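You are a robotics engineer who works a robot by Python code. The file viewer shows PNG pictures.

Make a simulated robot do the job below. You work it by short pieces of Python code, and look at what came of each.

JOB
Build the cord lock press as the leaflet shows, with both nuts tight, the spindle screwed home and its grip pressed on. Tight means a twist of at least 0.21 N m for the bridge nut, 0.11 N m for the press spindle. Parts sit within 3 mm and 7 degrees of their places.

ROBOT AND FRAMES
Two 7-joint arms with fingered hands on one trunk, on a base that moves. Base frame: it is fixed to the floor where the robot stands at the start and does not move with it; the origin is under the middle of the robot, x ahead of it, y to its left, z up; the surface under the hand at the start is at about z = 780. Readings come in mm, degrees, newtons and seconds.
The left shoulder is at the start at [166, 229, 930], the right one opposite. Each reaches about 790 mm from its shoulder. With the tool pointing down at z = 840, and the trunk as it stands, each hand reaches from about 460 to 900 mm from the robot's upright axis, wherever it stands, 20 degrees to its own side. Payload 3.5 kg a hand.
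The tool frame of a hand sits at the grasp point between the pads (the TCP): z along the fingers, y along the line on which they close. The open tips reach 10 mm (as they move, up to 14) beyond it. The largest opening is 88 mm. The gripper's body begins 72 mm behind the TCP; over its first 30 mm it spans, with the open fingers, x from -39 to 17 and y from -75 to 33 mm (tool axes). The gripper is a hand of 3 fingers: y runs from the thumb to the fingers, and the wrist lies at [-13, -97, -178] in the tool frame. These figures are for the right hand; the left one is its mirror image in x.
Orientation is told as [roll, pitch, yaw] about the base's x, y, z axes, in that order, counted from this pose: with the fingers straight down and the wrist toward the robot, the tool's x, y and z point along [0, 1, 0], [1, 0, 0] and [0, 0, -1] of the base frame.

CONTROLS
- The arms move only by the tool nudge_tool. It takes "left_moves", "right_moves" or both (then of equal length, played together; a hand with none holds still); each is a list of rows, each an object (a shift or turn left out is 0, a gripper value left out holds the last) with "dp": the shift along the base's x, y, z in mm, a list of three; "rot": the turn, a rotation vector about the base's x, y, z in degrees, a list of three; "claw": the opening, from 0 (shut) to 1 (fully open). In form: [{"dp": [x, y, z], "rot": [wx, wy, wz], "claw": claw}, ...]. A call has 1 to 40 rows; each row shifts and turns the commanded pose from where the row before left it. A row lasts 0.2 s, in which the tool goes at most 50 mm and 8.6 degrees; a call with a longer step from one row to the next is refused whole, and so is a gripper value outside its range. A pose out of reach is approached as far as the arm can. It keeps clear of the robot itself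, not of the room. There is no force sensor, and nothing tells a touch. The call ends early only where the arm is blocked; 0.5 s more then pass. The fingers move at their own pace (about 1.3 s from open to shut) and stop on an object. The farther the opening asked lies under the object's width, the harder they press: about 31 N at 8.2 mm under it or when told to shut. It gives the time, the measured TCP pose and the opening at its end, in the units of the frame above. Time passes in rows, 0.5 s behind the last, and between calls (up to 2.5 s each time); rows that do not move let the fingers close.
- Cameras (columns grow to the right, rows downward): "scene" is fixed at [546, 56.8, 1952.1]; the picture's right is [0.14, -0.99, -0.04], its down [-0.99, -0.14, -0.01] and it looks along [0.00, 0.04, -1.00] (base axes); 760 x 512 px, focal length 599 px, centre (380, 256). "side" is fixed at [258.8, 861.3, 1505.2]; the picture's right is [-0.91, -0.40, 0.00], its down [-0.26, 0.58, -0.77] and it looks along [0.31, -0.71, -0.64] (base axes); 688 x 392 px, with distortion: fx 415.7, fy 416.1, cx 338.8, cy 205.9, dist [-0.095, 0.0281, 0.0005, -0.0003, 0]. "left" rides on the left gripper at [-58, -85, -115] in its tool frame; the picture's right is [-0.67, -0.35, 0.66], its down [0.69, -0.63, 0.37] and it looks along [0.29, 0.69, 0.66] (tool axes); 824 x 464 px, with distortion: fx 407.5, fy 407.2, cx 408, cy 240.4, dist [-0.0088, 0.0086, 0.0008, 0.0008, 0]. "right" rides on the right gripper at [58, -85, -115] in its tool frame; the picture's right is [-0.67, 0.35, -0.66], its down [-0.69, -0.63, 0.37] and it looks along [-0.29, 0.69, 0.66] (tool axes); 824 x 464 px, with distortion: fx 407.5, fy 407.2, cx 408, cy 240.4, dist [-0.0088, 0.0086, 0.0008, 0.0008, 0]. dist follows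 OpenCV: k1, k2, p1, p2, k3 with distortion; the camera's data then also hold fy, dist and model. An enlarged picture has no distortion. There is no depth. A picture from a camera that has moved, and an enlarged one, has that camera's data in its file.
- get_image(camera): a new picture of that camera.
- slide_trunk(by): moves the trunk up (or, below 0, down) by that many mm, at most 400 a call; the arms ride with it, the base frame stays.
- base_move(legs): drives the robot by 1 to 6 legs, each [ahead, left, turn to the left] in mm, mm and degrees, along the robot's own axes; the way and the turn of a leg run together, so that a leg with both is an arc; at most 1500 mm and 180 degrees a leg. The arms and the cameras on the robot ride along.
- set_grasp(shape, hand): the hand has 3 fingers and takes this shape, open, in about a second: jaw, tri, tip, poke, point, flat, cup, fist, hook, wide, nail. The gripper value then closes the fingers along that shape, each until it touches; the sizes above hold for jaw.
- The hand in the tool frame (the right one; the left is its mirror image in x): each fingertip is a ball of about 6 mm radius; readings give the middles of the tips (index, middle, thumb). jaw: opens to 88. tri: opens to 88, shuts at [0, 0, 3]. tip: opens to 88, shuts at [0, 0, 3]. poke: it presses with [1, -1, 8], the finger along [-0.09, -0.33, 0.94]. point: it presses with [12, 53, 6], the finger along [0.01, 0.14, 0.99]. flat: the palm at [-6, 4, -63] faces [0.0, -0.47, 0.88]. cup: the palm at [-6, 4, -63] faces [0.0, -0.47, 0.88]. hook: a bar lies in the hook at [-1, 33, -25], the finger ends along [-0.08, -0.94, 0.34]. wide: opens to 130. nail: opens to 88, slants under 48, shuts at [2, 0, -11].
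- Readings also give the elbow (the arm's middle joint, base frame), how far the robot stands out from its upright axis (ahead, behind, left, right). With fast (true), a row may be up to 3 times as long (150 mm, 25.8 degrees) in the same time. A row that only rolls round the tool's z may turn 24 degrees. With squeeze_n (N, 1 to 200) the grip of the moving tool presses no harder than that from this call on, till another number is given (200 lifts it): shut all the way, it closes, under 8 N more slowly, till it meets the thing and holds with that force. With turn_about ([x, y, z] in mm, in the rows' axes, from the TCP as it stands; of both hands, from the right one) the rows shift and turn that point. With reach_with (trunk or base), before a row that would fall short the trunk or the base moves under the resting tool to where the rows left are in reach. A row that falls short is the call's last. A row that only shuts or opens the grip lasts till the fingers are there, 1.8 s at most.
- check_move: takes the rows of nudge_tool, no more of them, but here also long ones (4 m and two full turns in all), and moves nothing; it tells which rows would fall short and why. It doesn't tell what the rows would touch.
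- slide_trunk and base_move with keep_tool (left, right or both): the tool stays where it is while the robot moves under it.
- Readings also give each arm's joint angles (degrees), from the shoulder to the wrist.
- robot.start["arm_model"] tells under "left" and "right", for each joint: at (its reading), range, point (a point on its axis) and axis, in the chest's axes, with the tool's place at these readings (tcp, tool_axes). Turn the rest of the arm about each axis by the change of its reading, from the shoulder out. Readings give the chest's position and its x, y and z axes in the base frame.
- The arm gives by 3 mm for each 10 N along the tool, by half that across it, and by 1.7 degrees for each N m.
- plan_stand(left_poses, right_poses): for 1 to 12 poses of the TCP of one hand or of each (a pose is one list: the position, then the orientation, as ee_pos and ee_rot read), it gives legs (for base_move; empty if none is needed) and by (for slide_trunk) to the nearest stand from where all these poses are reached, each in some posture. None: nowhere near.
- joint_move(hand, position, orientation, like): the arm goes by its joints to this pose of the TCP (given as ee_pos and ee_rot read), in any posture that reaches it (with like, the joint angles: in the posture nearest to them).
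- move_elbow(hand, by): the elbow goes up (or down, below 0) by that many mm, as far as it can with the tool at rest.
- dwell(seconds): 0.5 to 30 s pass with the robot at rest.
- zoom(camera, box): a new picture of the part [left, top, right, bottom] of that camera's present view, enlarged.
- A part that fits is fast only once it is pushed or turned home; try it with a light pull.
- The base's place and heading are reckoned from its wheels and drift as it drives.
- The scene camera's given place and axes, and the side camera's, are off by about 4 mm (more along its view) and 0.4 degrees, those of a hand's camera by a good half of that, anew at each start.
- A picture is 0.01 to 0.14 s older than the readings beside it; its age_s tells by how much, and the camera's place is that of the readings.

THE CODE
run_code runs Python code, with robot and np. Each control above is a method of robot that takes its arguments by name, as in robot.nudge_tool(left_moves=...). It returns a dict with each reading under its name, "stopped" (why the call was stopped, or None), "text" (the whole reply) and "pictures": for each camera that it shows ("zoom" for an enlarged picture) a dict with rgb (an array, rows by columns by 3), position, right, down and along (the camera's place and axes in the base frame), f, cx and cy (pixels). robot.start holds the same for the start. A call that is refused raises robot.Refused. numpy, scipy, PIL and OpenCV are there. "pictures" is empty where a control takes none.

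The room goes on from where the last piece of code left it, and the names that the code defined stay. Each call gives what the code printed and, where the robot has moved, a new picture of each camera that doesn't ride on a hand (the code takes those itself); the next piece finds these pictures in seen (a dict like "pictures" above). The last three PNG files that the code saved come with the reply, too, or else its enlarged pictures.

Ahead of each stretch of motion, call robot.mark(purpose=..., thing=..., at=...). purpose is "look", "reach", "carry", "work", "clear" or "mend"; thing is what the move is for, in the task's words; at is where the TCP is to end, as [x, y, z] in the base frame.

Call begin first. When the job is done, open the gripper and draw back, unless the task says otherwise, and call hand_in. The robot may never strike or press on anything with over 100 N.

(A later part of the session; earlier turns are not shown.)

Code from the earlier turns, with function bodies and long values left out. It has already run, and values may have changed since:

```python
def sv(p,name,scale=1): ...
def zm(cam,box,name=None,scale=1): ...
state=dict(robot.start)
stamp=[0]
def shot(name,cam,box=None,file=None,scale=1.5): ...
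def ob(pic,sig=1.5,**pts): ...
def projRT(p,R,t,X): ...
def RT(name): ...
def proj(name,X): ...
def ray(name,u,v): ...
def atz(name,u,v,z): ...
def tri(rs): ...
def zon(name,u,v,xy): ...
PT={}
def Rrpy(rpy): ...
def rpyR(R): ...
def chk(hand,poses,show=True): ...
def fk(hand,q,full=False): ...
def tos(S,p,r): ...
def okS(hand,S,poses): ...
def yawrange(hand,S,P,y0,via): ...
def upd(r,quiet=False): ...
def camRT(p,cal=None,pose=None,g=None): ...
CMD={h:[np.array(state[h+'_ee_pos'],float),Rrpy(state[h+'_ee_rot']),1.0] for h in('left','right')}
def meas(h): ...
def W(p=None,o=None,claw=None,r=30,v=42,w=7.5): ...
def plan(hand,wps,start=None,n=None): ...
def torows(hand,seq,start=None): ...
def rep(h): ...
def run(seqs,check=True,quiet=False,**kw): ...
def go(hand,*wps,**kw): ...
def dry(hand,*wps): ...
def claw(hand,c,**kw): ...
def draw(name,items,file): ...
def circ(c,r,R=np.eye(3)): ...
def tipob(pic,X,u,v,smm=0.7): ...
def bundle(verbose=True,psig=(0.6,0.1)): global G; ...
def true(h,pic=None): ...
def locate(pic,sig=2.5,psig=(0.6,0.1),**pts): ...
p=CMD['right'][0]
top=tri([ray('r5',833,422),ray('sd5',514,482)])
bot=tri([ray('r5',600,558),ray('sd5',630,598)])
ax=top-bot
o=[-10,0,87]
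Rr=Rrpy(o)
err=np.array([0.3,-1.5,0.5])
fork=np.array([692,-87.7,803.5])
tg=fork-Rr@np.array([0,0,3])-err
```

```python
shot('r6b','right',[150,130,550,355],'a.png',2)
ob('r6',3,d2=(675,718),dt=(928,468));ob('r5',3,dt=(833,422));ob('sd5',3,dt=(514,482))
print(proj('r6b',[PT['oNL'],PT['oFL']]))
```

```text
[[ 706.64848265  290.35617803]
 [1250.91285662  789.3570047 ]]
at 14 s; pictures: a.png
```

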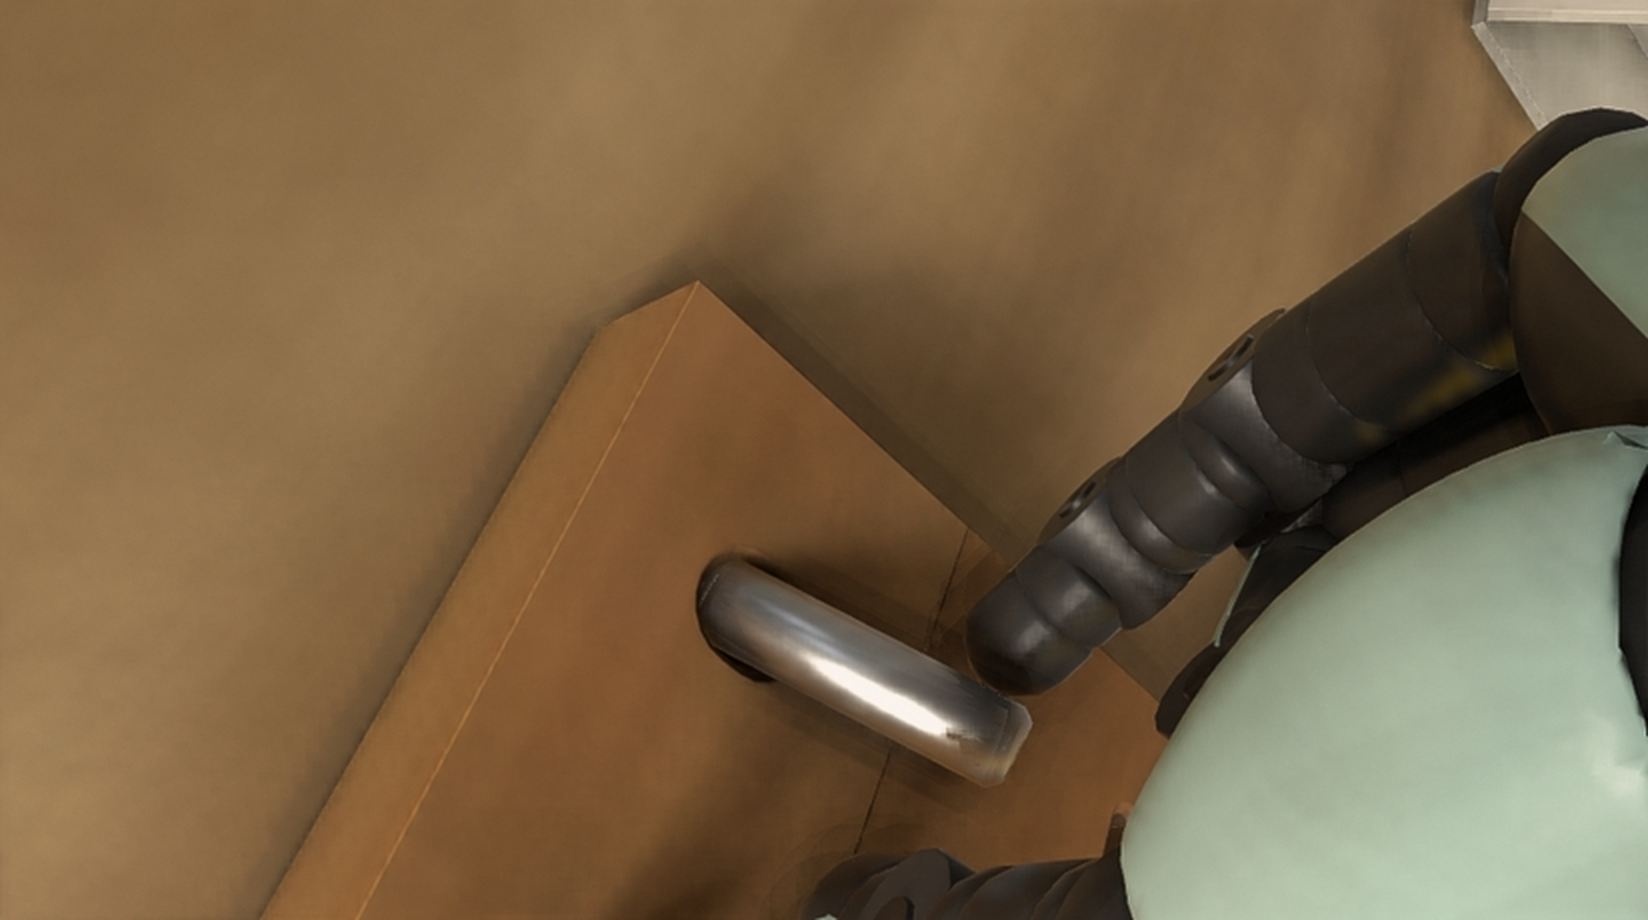

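```python
ob('r6b',2.5,oNL=(698,281))
p,R=meas('right');T=[p+R@np.array(t) for t in state['right_fingertips']]
tipob('r6',T[0],947,357)
bundle(['d1','d2','dt','hL','hR','oNL'])
p,R=true('right','r6');print(p,p-CMD['right'][0],[(p+R@np.array(t)).round(1) for t in state['right_fingertips']])
```

```text
cost 30.5 n 217 G [-1.9 -1.9] 0.06
scene [-0.69 -2.21  2.24] [ 0.043  0.035 -0.097] [2.  2.  1.2]
side [-0.8   1.54  4.1 ] [ 0.144 -0.024  0.046] [1.9 1.7 1.8]
left [-1.62  1.54 -0.96] [-0.054 -0.212  0.167] [1.1 1.1 1.1]
right [ 1.12 -0.55  3.52] [-0.02  -0.208  0.013] [0.5 0.5 0.9]
 pose ('right', 6) [ 0.28 -0.28  0.18] [0.02 0.03 0.  ]
 pose ('right', 7) [0.06 0.43 0.18] [-0.04  0.01  0.  ]
d1 [670.7 -85.7 815.5] [0.6 0.5 0.7]
d2 [ 675.9 -122.4  815.5] [0.6 0.5 0.7]
dt [691.  -87.6 811.1] [0.6 0.6 0.8]
hL [521.3 153.3 798.6] [0.8 0.7 0.8]
hR [532.8  70.  798.6] [0.7 0.6 0.8]
oNL [647.5 -63.9 794.7] [0.6 0.5 0.7]
[690.78704548 -88.81185929 809.34520639] [-0.39272392 -2.63912342  0.39078313] [array([692.5, -71.5, 806.3]), array([690.5, -93.3, 850.1]), array([ 690.6, -107. ,  807.7])]
at 14 s; pictures: none, as the robot has not moved
```

```python
c0=CMD['right'][0]+[-0.2,1.5,-3.5]
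robot.mark(purpose='mend',thing='dowel',at=(c0+[-15,2,7]).tolist())
go('right',W(c0,v=3),quiet=True)
claw('right',0.06,squeeze_n=3)
shot('r7','right',[220,200,520,420],'a.png',2)
shot('sd7','side',[310,135,380,182],'b.png',2)
```

```text
right t 15.6 pos [691.  -85.7 806.5] rot [-10.0, -0.1, 86.9] err [ 0. -1.  1.] [ 0.1 -0.  -0.1] w 11.2 tips [[0.8, 12.6, 4.6], [-7.0, -4.5, -40.1], [0.5, -11.0, 2.4]]
at 16 s; pictures: scene, side, a.png, b.png
```

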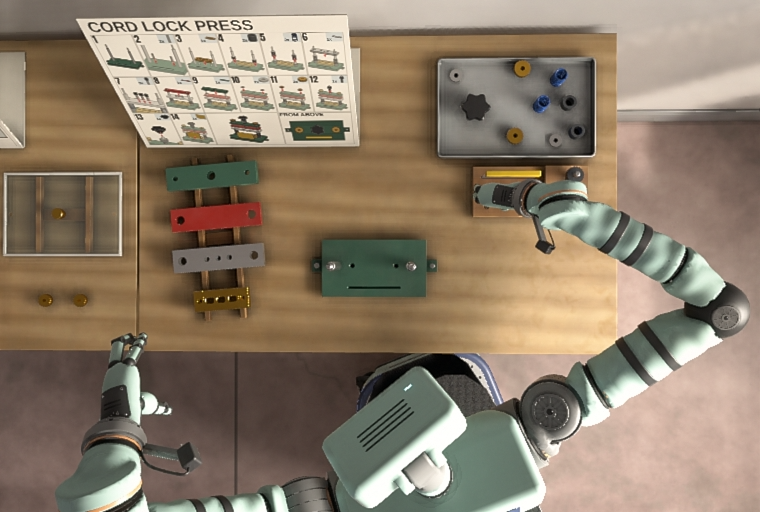

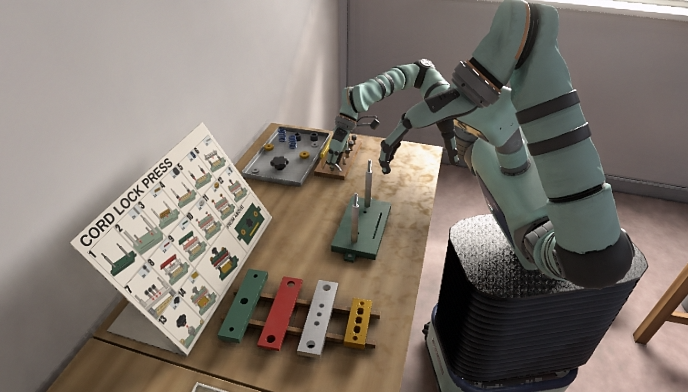

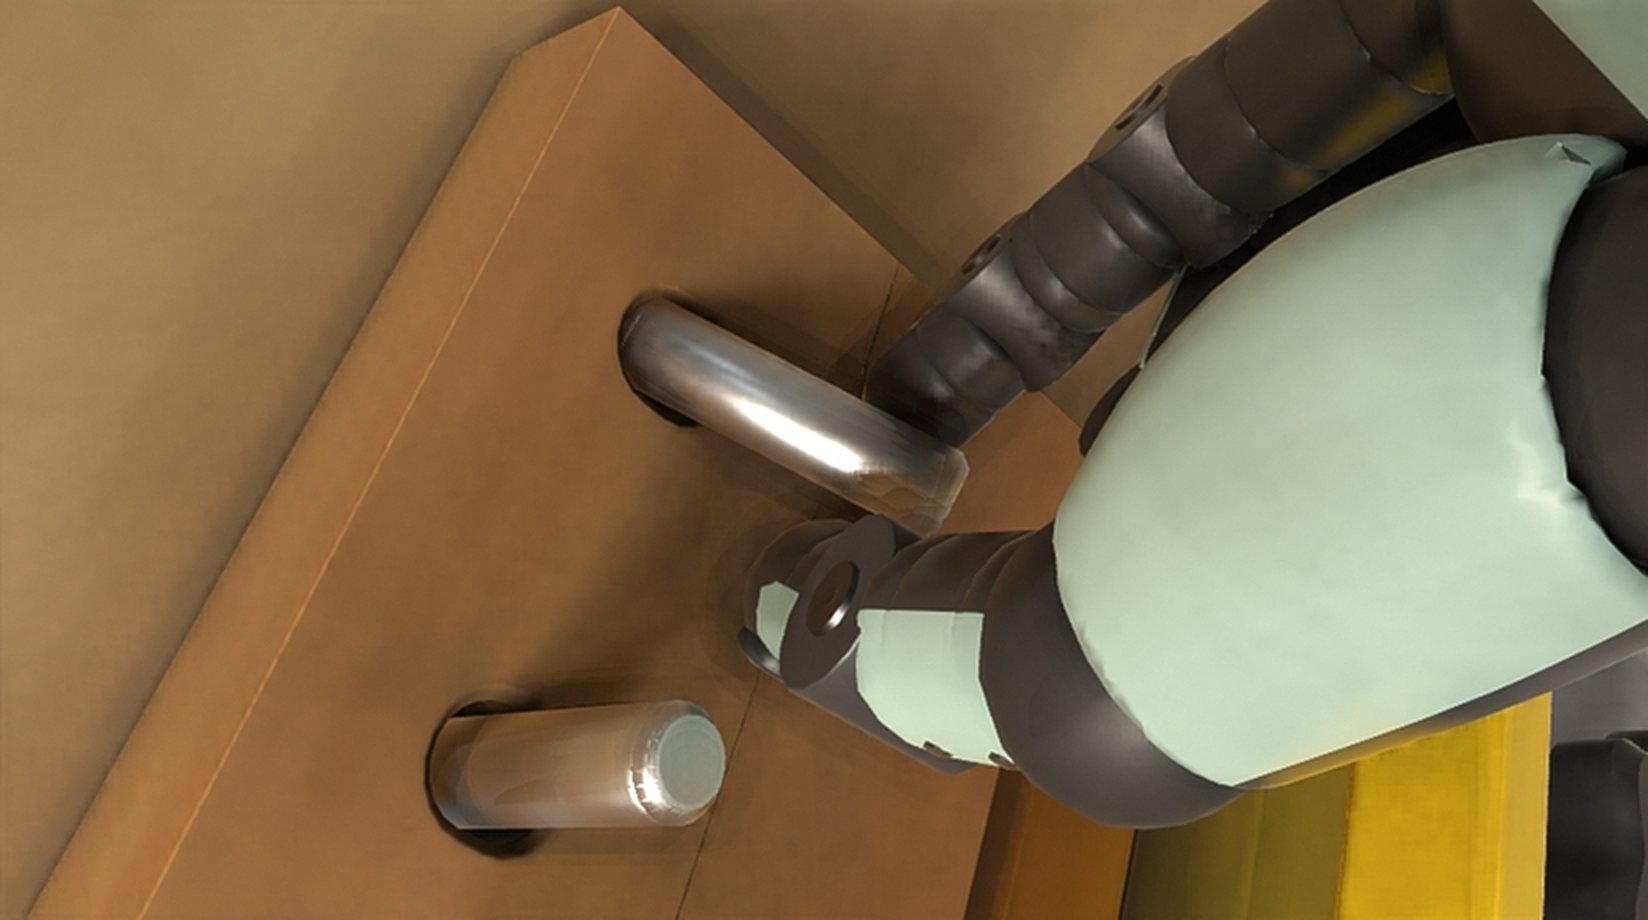

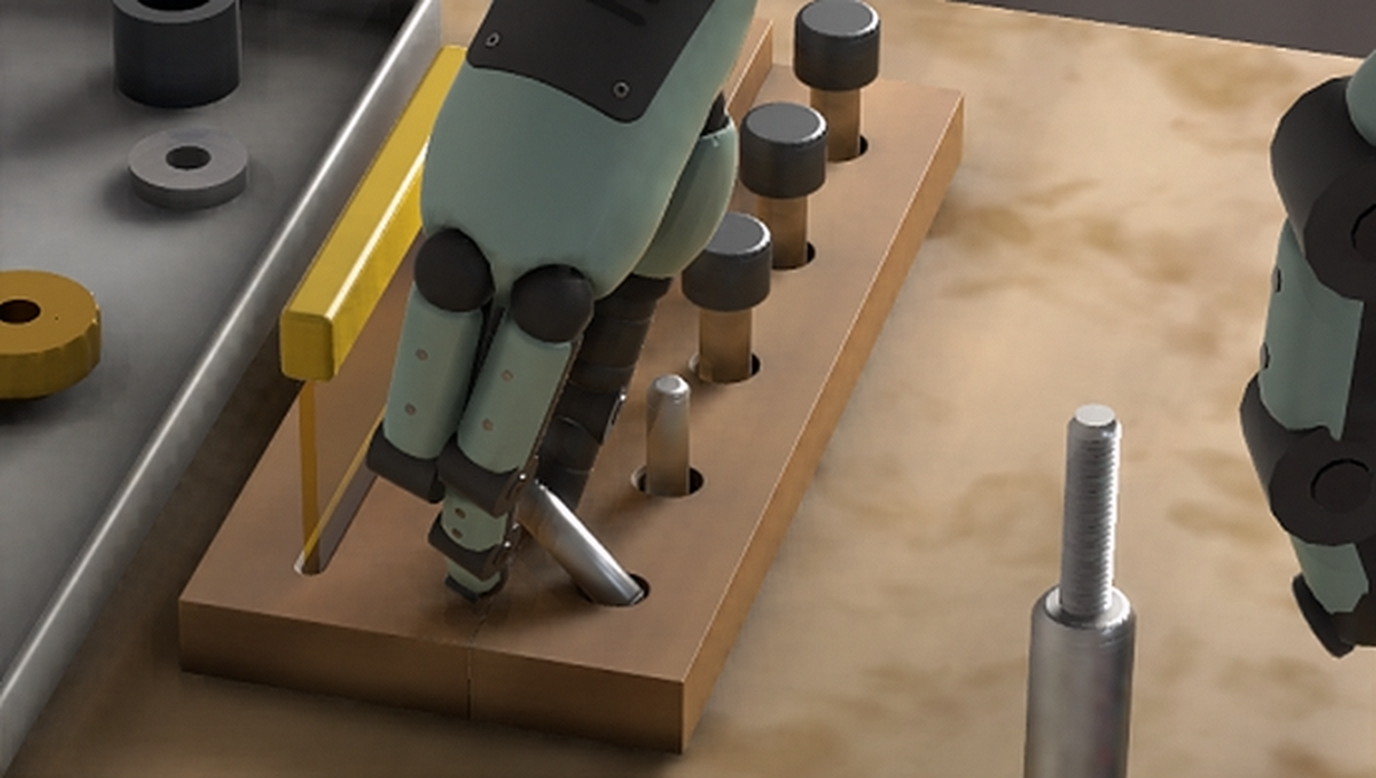

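```python
r=robot.get_image(camera='right');print(r['text'][:600])
stamp[0]+=1
shot('r8','right',[220,200,520,420],'a.png',2)
```

```text
taken
at 16 s; pictures: a.png
```

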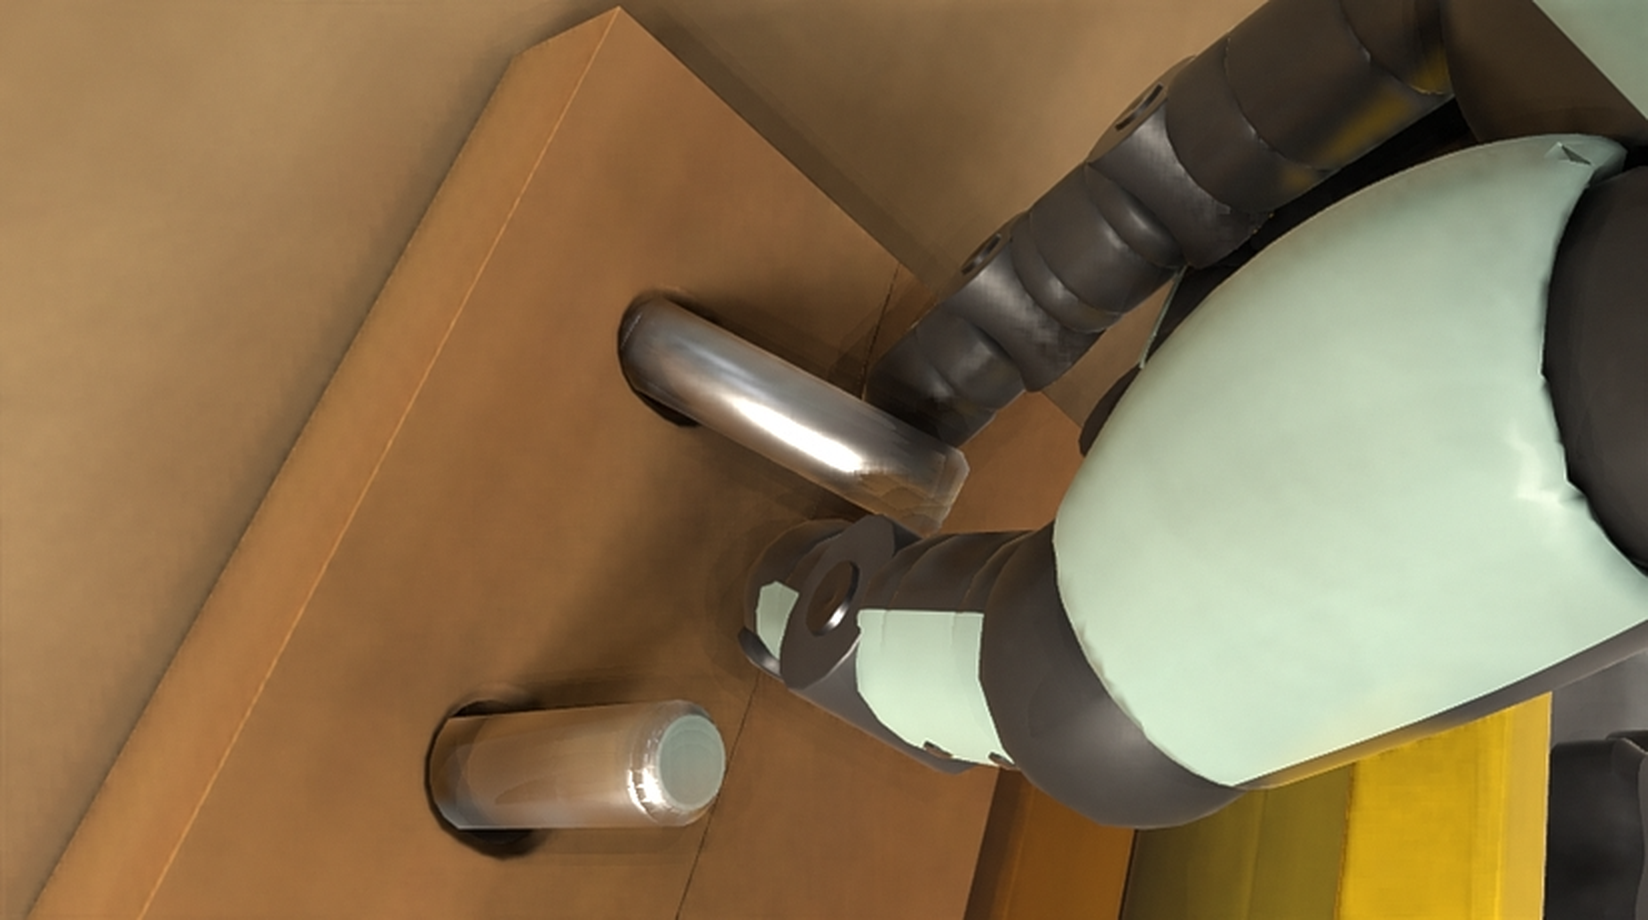

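```python
r=upd(robot.nudge_tool(right_moves=[{'dp':[0,0,0.5],'claw':0.06},{}],squeeze_n=8));CMD['right'][0]=CMD['right'][0]+[0,0,.5];rep('right')
shot('r9','right',[220,200,520,420],'a.png',2)
```

```text
right t 16.5 pos [690.8 -86.8 807.2] rot [-10.0, 0.0, 86.9] err [-0.2 -2.1  1.2] [ 0.  -0.  -0.1] w 5.9 tips [[0.9, 7.6, 3.3], [-7.0, -4.5, -40.1], [0.0, -8.4, 2.6]]
at 17 s; pictures: scene, side, a.png
```

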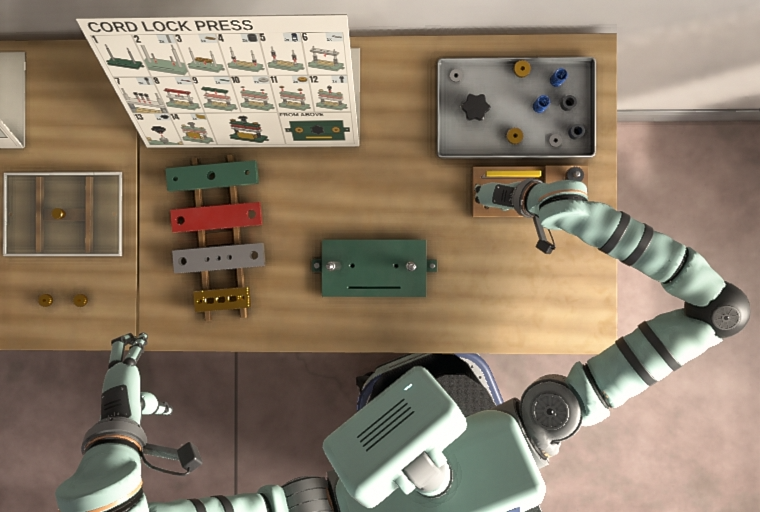

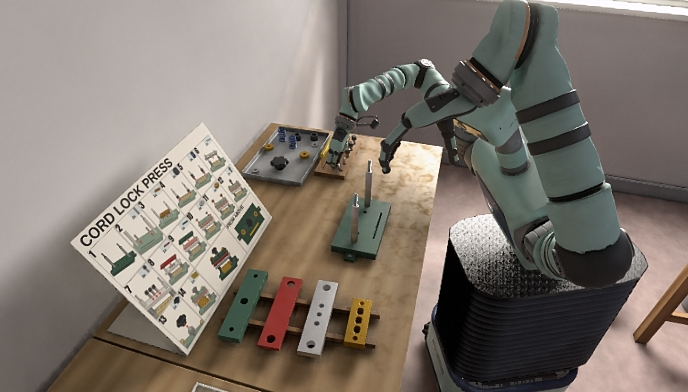

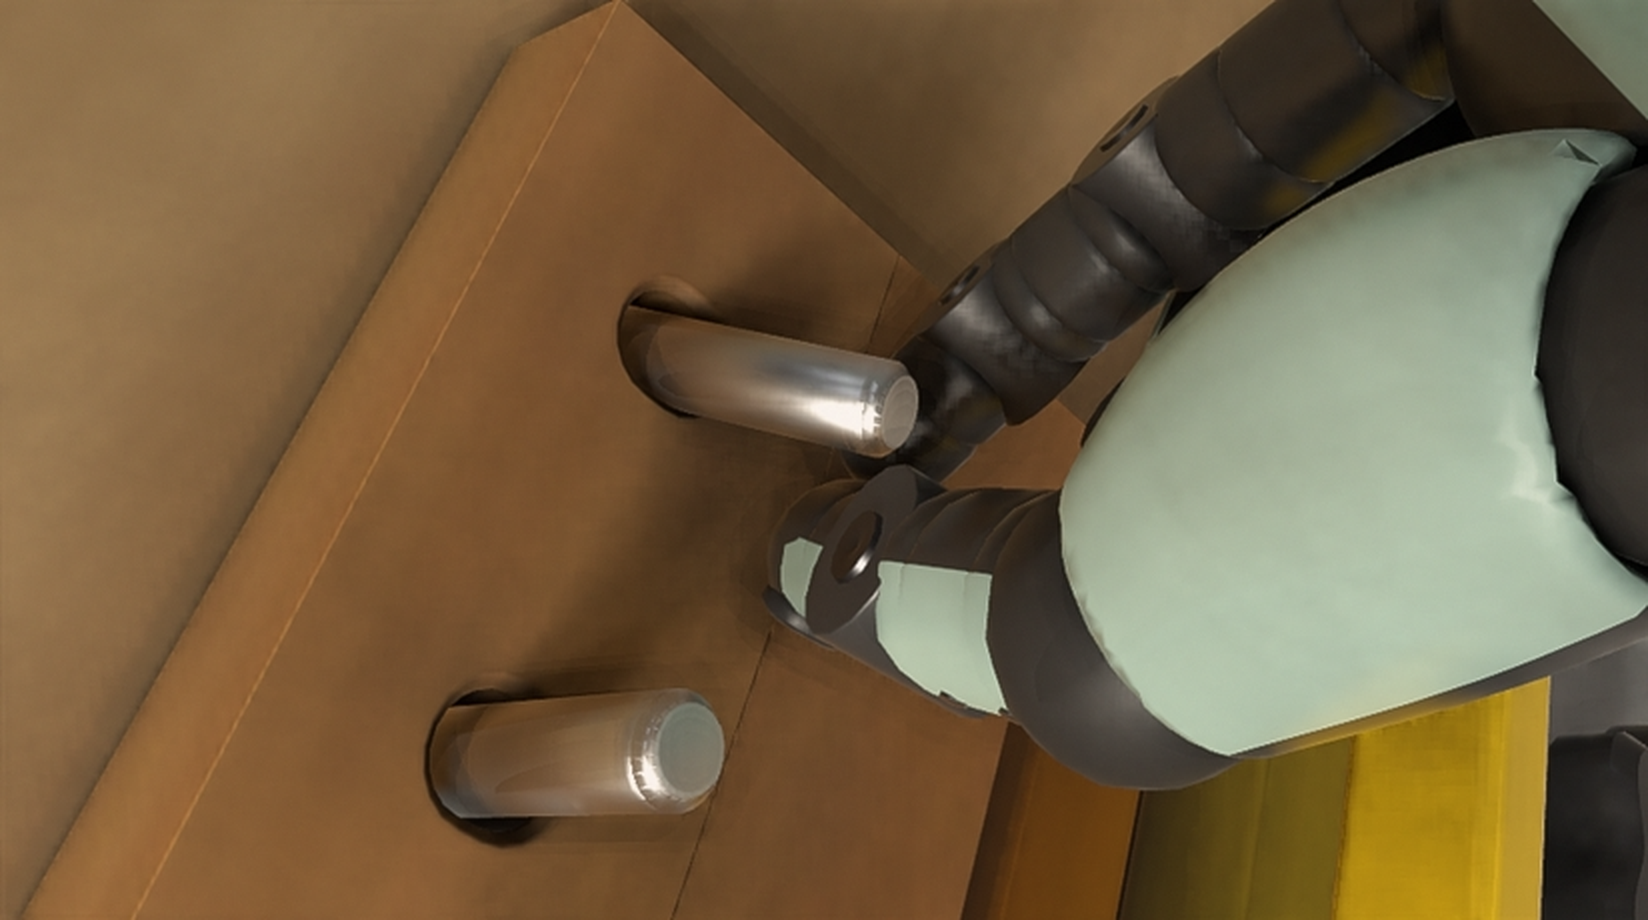

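```python
shot('sd9','side',[310,135,380,182],'b.png',2)
locate('r9',d2=(692,747),oNL=(618,-1))
print(atz('r9',898,411,815),PT['d1'])
```

```text
locate [ 1.84 -0.55  0.66] res [-0.2  0.3  0.9  0.3]
[680.09455483 -89.25167256 815.        ] [670.72443677 -85.71971798 815.46096571]
at 17 s; pictures: b.png
```

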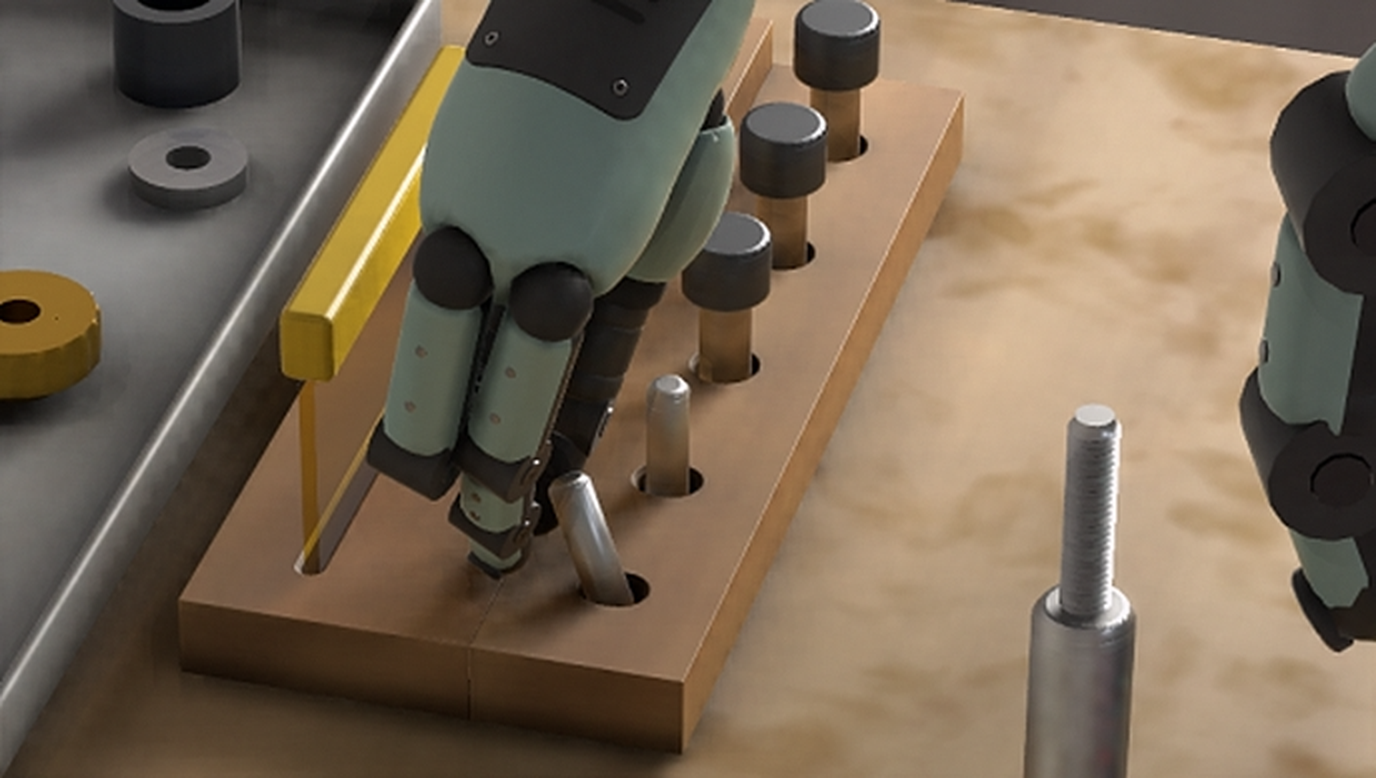

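```python
def plane(pic,a,b):
    t,d1=ray(pic,*a);_,d2=ray(pic,*b);n=np.cross(d1,d2);return t,n/np.linalg.norm(n)
def midplane(pic,e1,e2):
    t,n1=plane(pic,*e1);_,n2=plane(pic,*e2)
    if n1@n2<0:n2=-n2
    n=n1+n2;return t,n/np.linalg.norm(n)
def axis2(pa,pb):
    d=np.cross(pa[1],pb[1]);d/=np.linalg.norm(d);return d*np.sign(d[2])
top=tri([ray('r9',898,411),ray('sd9',568,480)])
ax=axis2(midplane('r9',((640,308),(890,358)),((680,412),(870,455))),midplane('sd9',((552,492),(583,585)),((590,480),(633,595))))
print(top,ax,np.degrees(np.arccos(ax[2])),np.degrees(np.arctan2(ax[1],ax[0])),'foot',top-30*ax)
p,R=true('right','r9');err=p-CMD['right'][0];print('err',err)
```

```text
[680.91962231 -88.33671116 813.8939735 ] [ 0.39167913 -0.09908724  0.91475088] 23.829626271789465 -14.196863626355716 foot [669.16924837 -85.36409384 786.45144705]
err [ 1.65758242 -2.6773166   1.90448422]
at 17 s; pictures: none, as the robot has not moved
```

```python
top=np.array([680.5,-88.4,814.1]);ax=np.array([0.385,-0.1,0.917]);ax/=np.linalg.norm(ax)
o=[-2,0,75.5];Rr=Rrpy(o);err=np.array([0.4,-2.2,1.2])
tg=top-9*ax-Rr@np.array([0.5,0,3])-err
robot.mark(purpose='reach',thing='dowel',at=tg.tolist())
p0=CMD['right'][0]
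go('right',W(p0+[0,0,1.5],claw=0.2,v=0.8,r=1),W(tg,o,v=5,w=4))
shot('r10','right',[220,200,520,420],'a.png',2)
shot('sd10','side',[310,135,380,182],'b.png',2)
p,R=meas('right');print([(p+R@np.array(t)).round(1) for t in state['right_fingertips']],top-9*ax)
```

```text
right t 18.5 pos [675.3 -87.1 807.3] rot [-2.2, -0.1, 75.6] err [-1.7 -1.7 -0.4] [ 0.  -0.2  0.1] w 18.6 tips [[-0.1, 13.4, 2.9], [-6.5, -2.6, -39.1], [0.4, -14.8, 2.1]]
[array([678.8, -74.2, 804.4]), array([679.5, -90.9, 846.6]), array([ 671.3, -101.4,  805.2])] [677.03346398 -87.49960103 805.84334149]
at 18 s; pictures: scene, side, a.png, b.png
```

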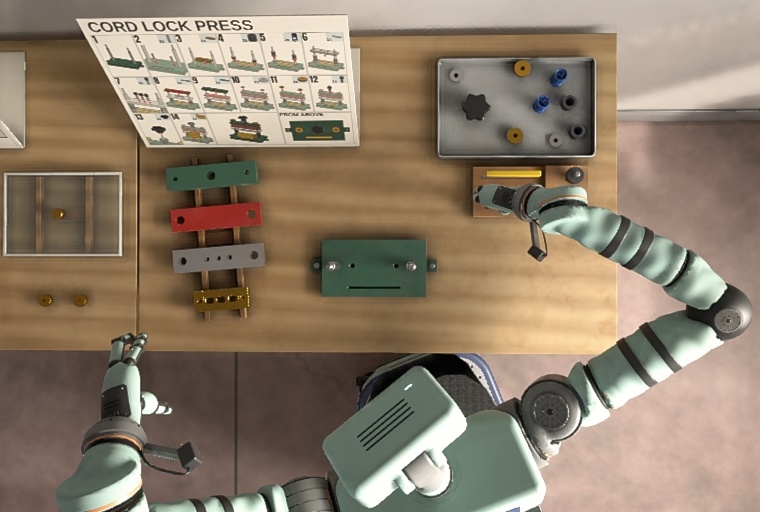

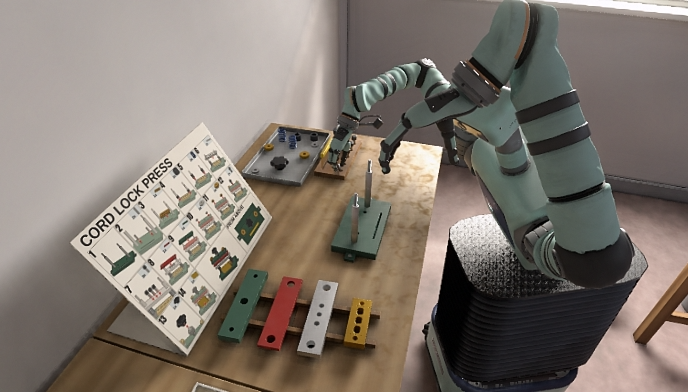

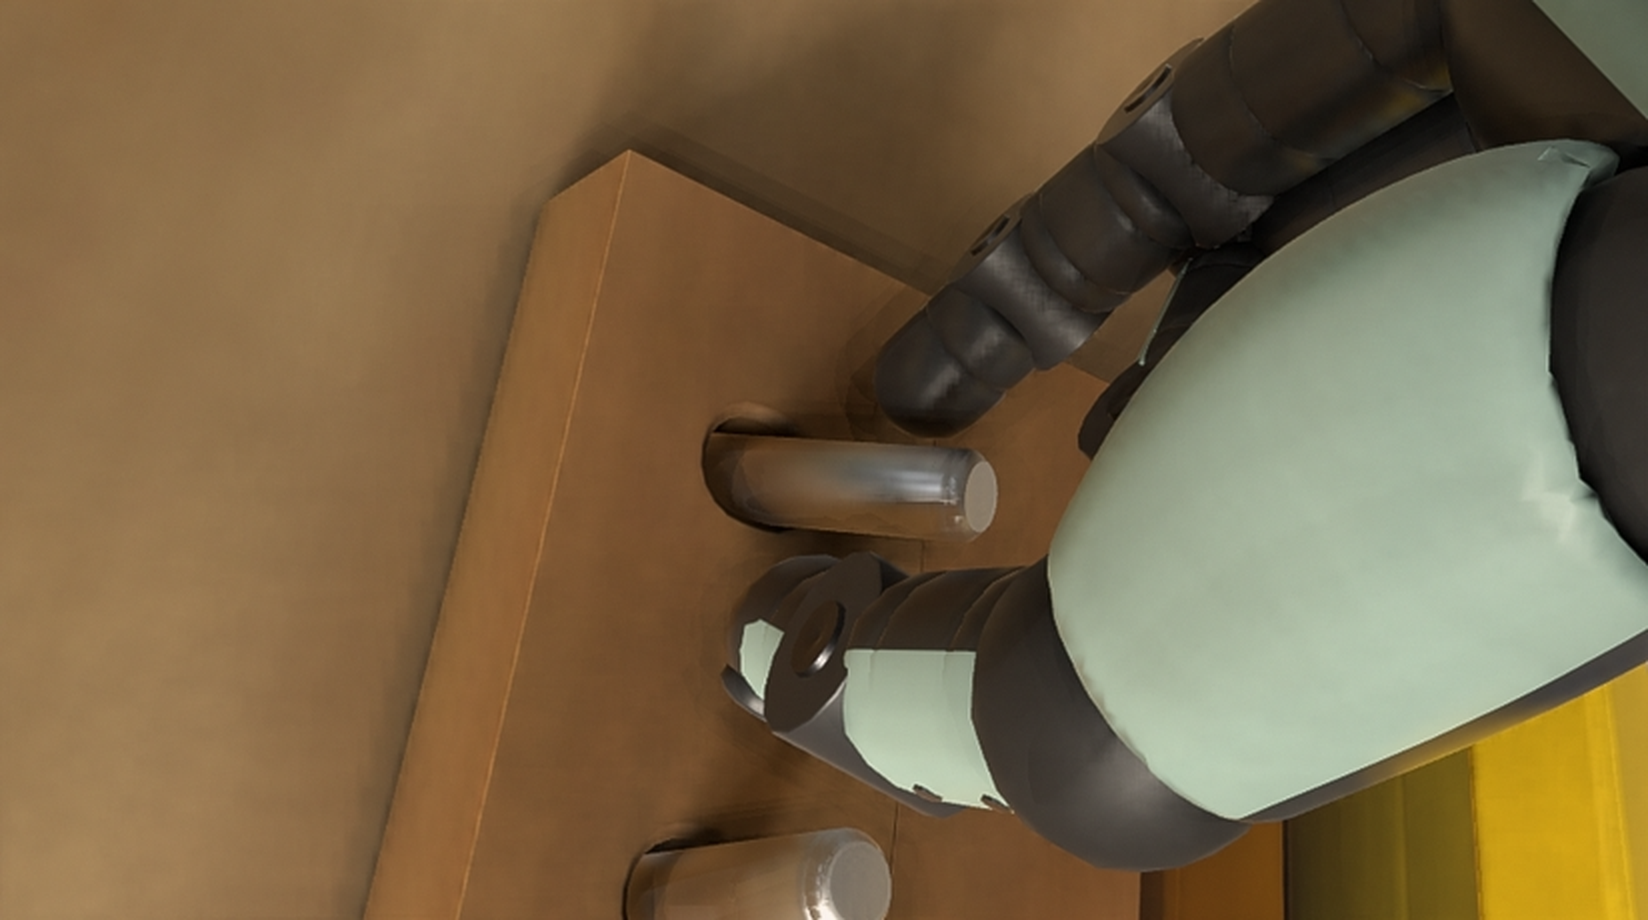

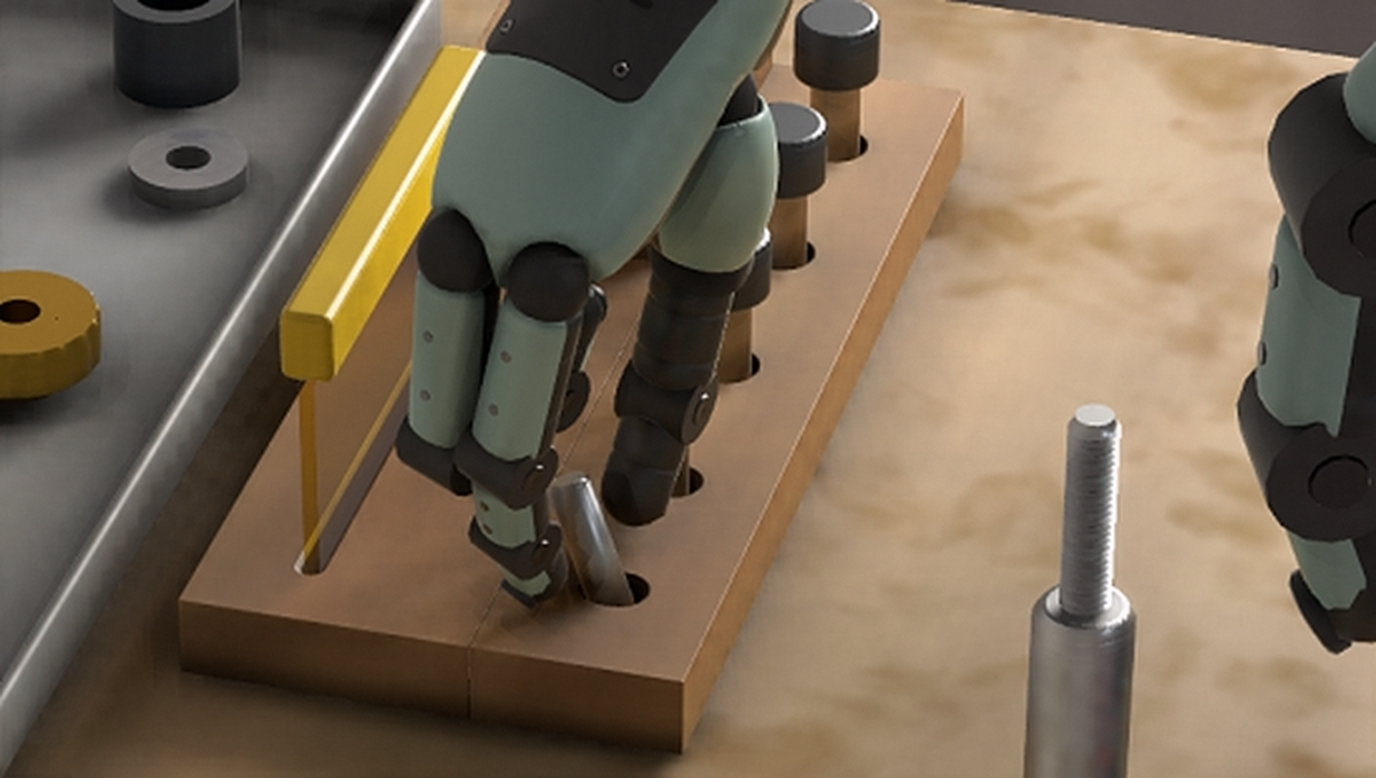

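```python
ob('r9',3,dt2=(898,411));ob('sd9',3,dt2=(568,480));ob('sd10',3,dt2=(570,481))
ob('r10',3,dt2=(981,496),oNL=(630,149),d2=(860,879))
bundle(['dt2','d2','oNL'],psig=(0.9,0.1))
p,R=true('right','r10');print(p,p-CMD['right'][0]);top=PT['dt2']
ax=axis2(midplane('r10',((715,432),(970,448)),((760,527),(960,541))),midplane('sd10',((553,492),(583,585)),((590,482),(633,595))));print(ax)
for s in(0,9,12): print(s,(R.T@(top-s*ax-p)).round(1))
```

```text
cost 32.4 n 230 G [-1.9 -1.9] 0.08
scene [-0.77 -2.18  2.23] [ 0.031  0.048 -0.083] [2.  2.1 1.2]
side [-0.79  1.46  4.17] [ 0.142 -0.008  0.043] [1.9 1.7 1.8]
left [-1.43  1.59 -1.02] [-0.05  -0.202  0.165] [1.2 1.1 1.2]
right [ 1.22 -0.38  3.43] [-0.026 -0.212  0.013] [0.6 0.6 0.9]
 pose ('right', 11) [0.96 1.14 0.21] [-0.03  0.04  0.01]
 pose ('right', 12) [0.31 0.32 0.03] [-0.01  0.01 -0.01]
d2 [ 675.6 -122.4  815.4] [0.6 0.5 0.7]
dt2 [680.7 -88.5 813.9] [0.6 0.6 0.7]
oNL [647.2 -63.9 794.5] [0.6 0.6 0.7]
[675.72877305 -87.29481165 807.39396441] [-1.28710627 -1.89631128 -0.26499931]
[ 0.38933889 -0.09810608  0.91585502]
0 [-5.3  0.1 -6.3]
9 [-1.4  0.1  1.8]
12 [-0.1  0.1  4.5]
at 18 s; pictures: none, as the robot has not moved
```

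```python
c=CMD['right'][0]+CMD['right'][1]@np.array([-1.3,0,-0.3])
run({'right':[(c,CMD['right'][1],0.2),(c,CMD['right'][1],0.14),(c,CMD['right'][1],0.09),(c,CMD['right'][1],0.04),(c,CMD['right'][1],0.04)]},squeeze_n=8)
shot('r11','right',[220,200,520,420],'a.png',2)
shot('sd11','side',[310,135,380,182],'b.png',2)
```

```text
right t 20.7 pos [677.9 -88.2 808.6] rot [-2.2, -0.1, 75.7] err [-0.4 -2.5  0.6] [ 0.  -0.2  0.2] w 9.9 tips [[2.2, 9.3, 1.7], [-6.6, -3.4, -45.7], [0.2, -6.5, 1.5]]
at 21 s; pictures: scene, side, a.png, b.png
```

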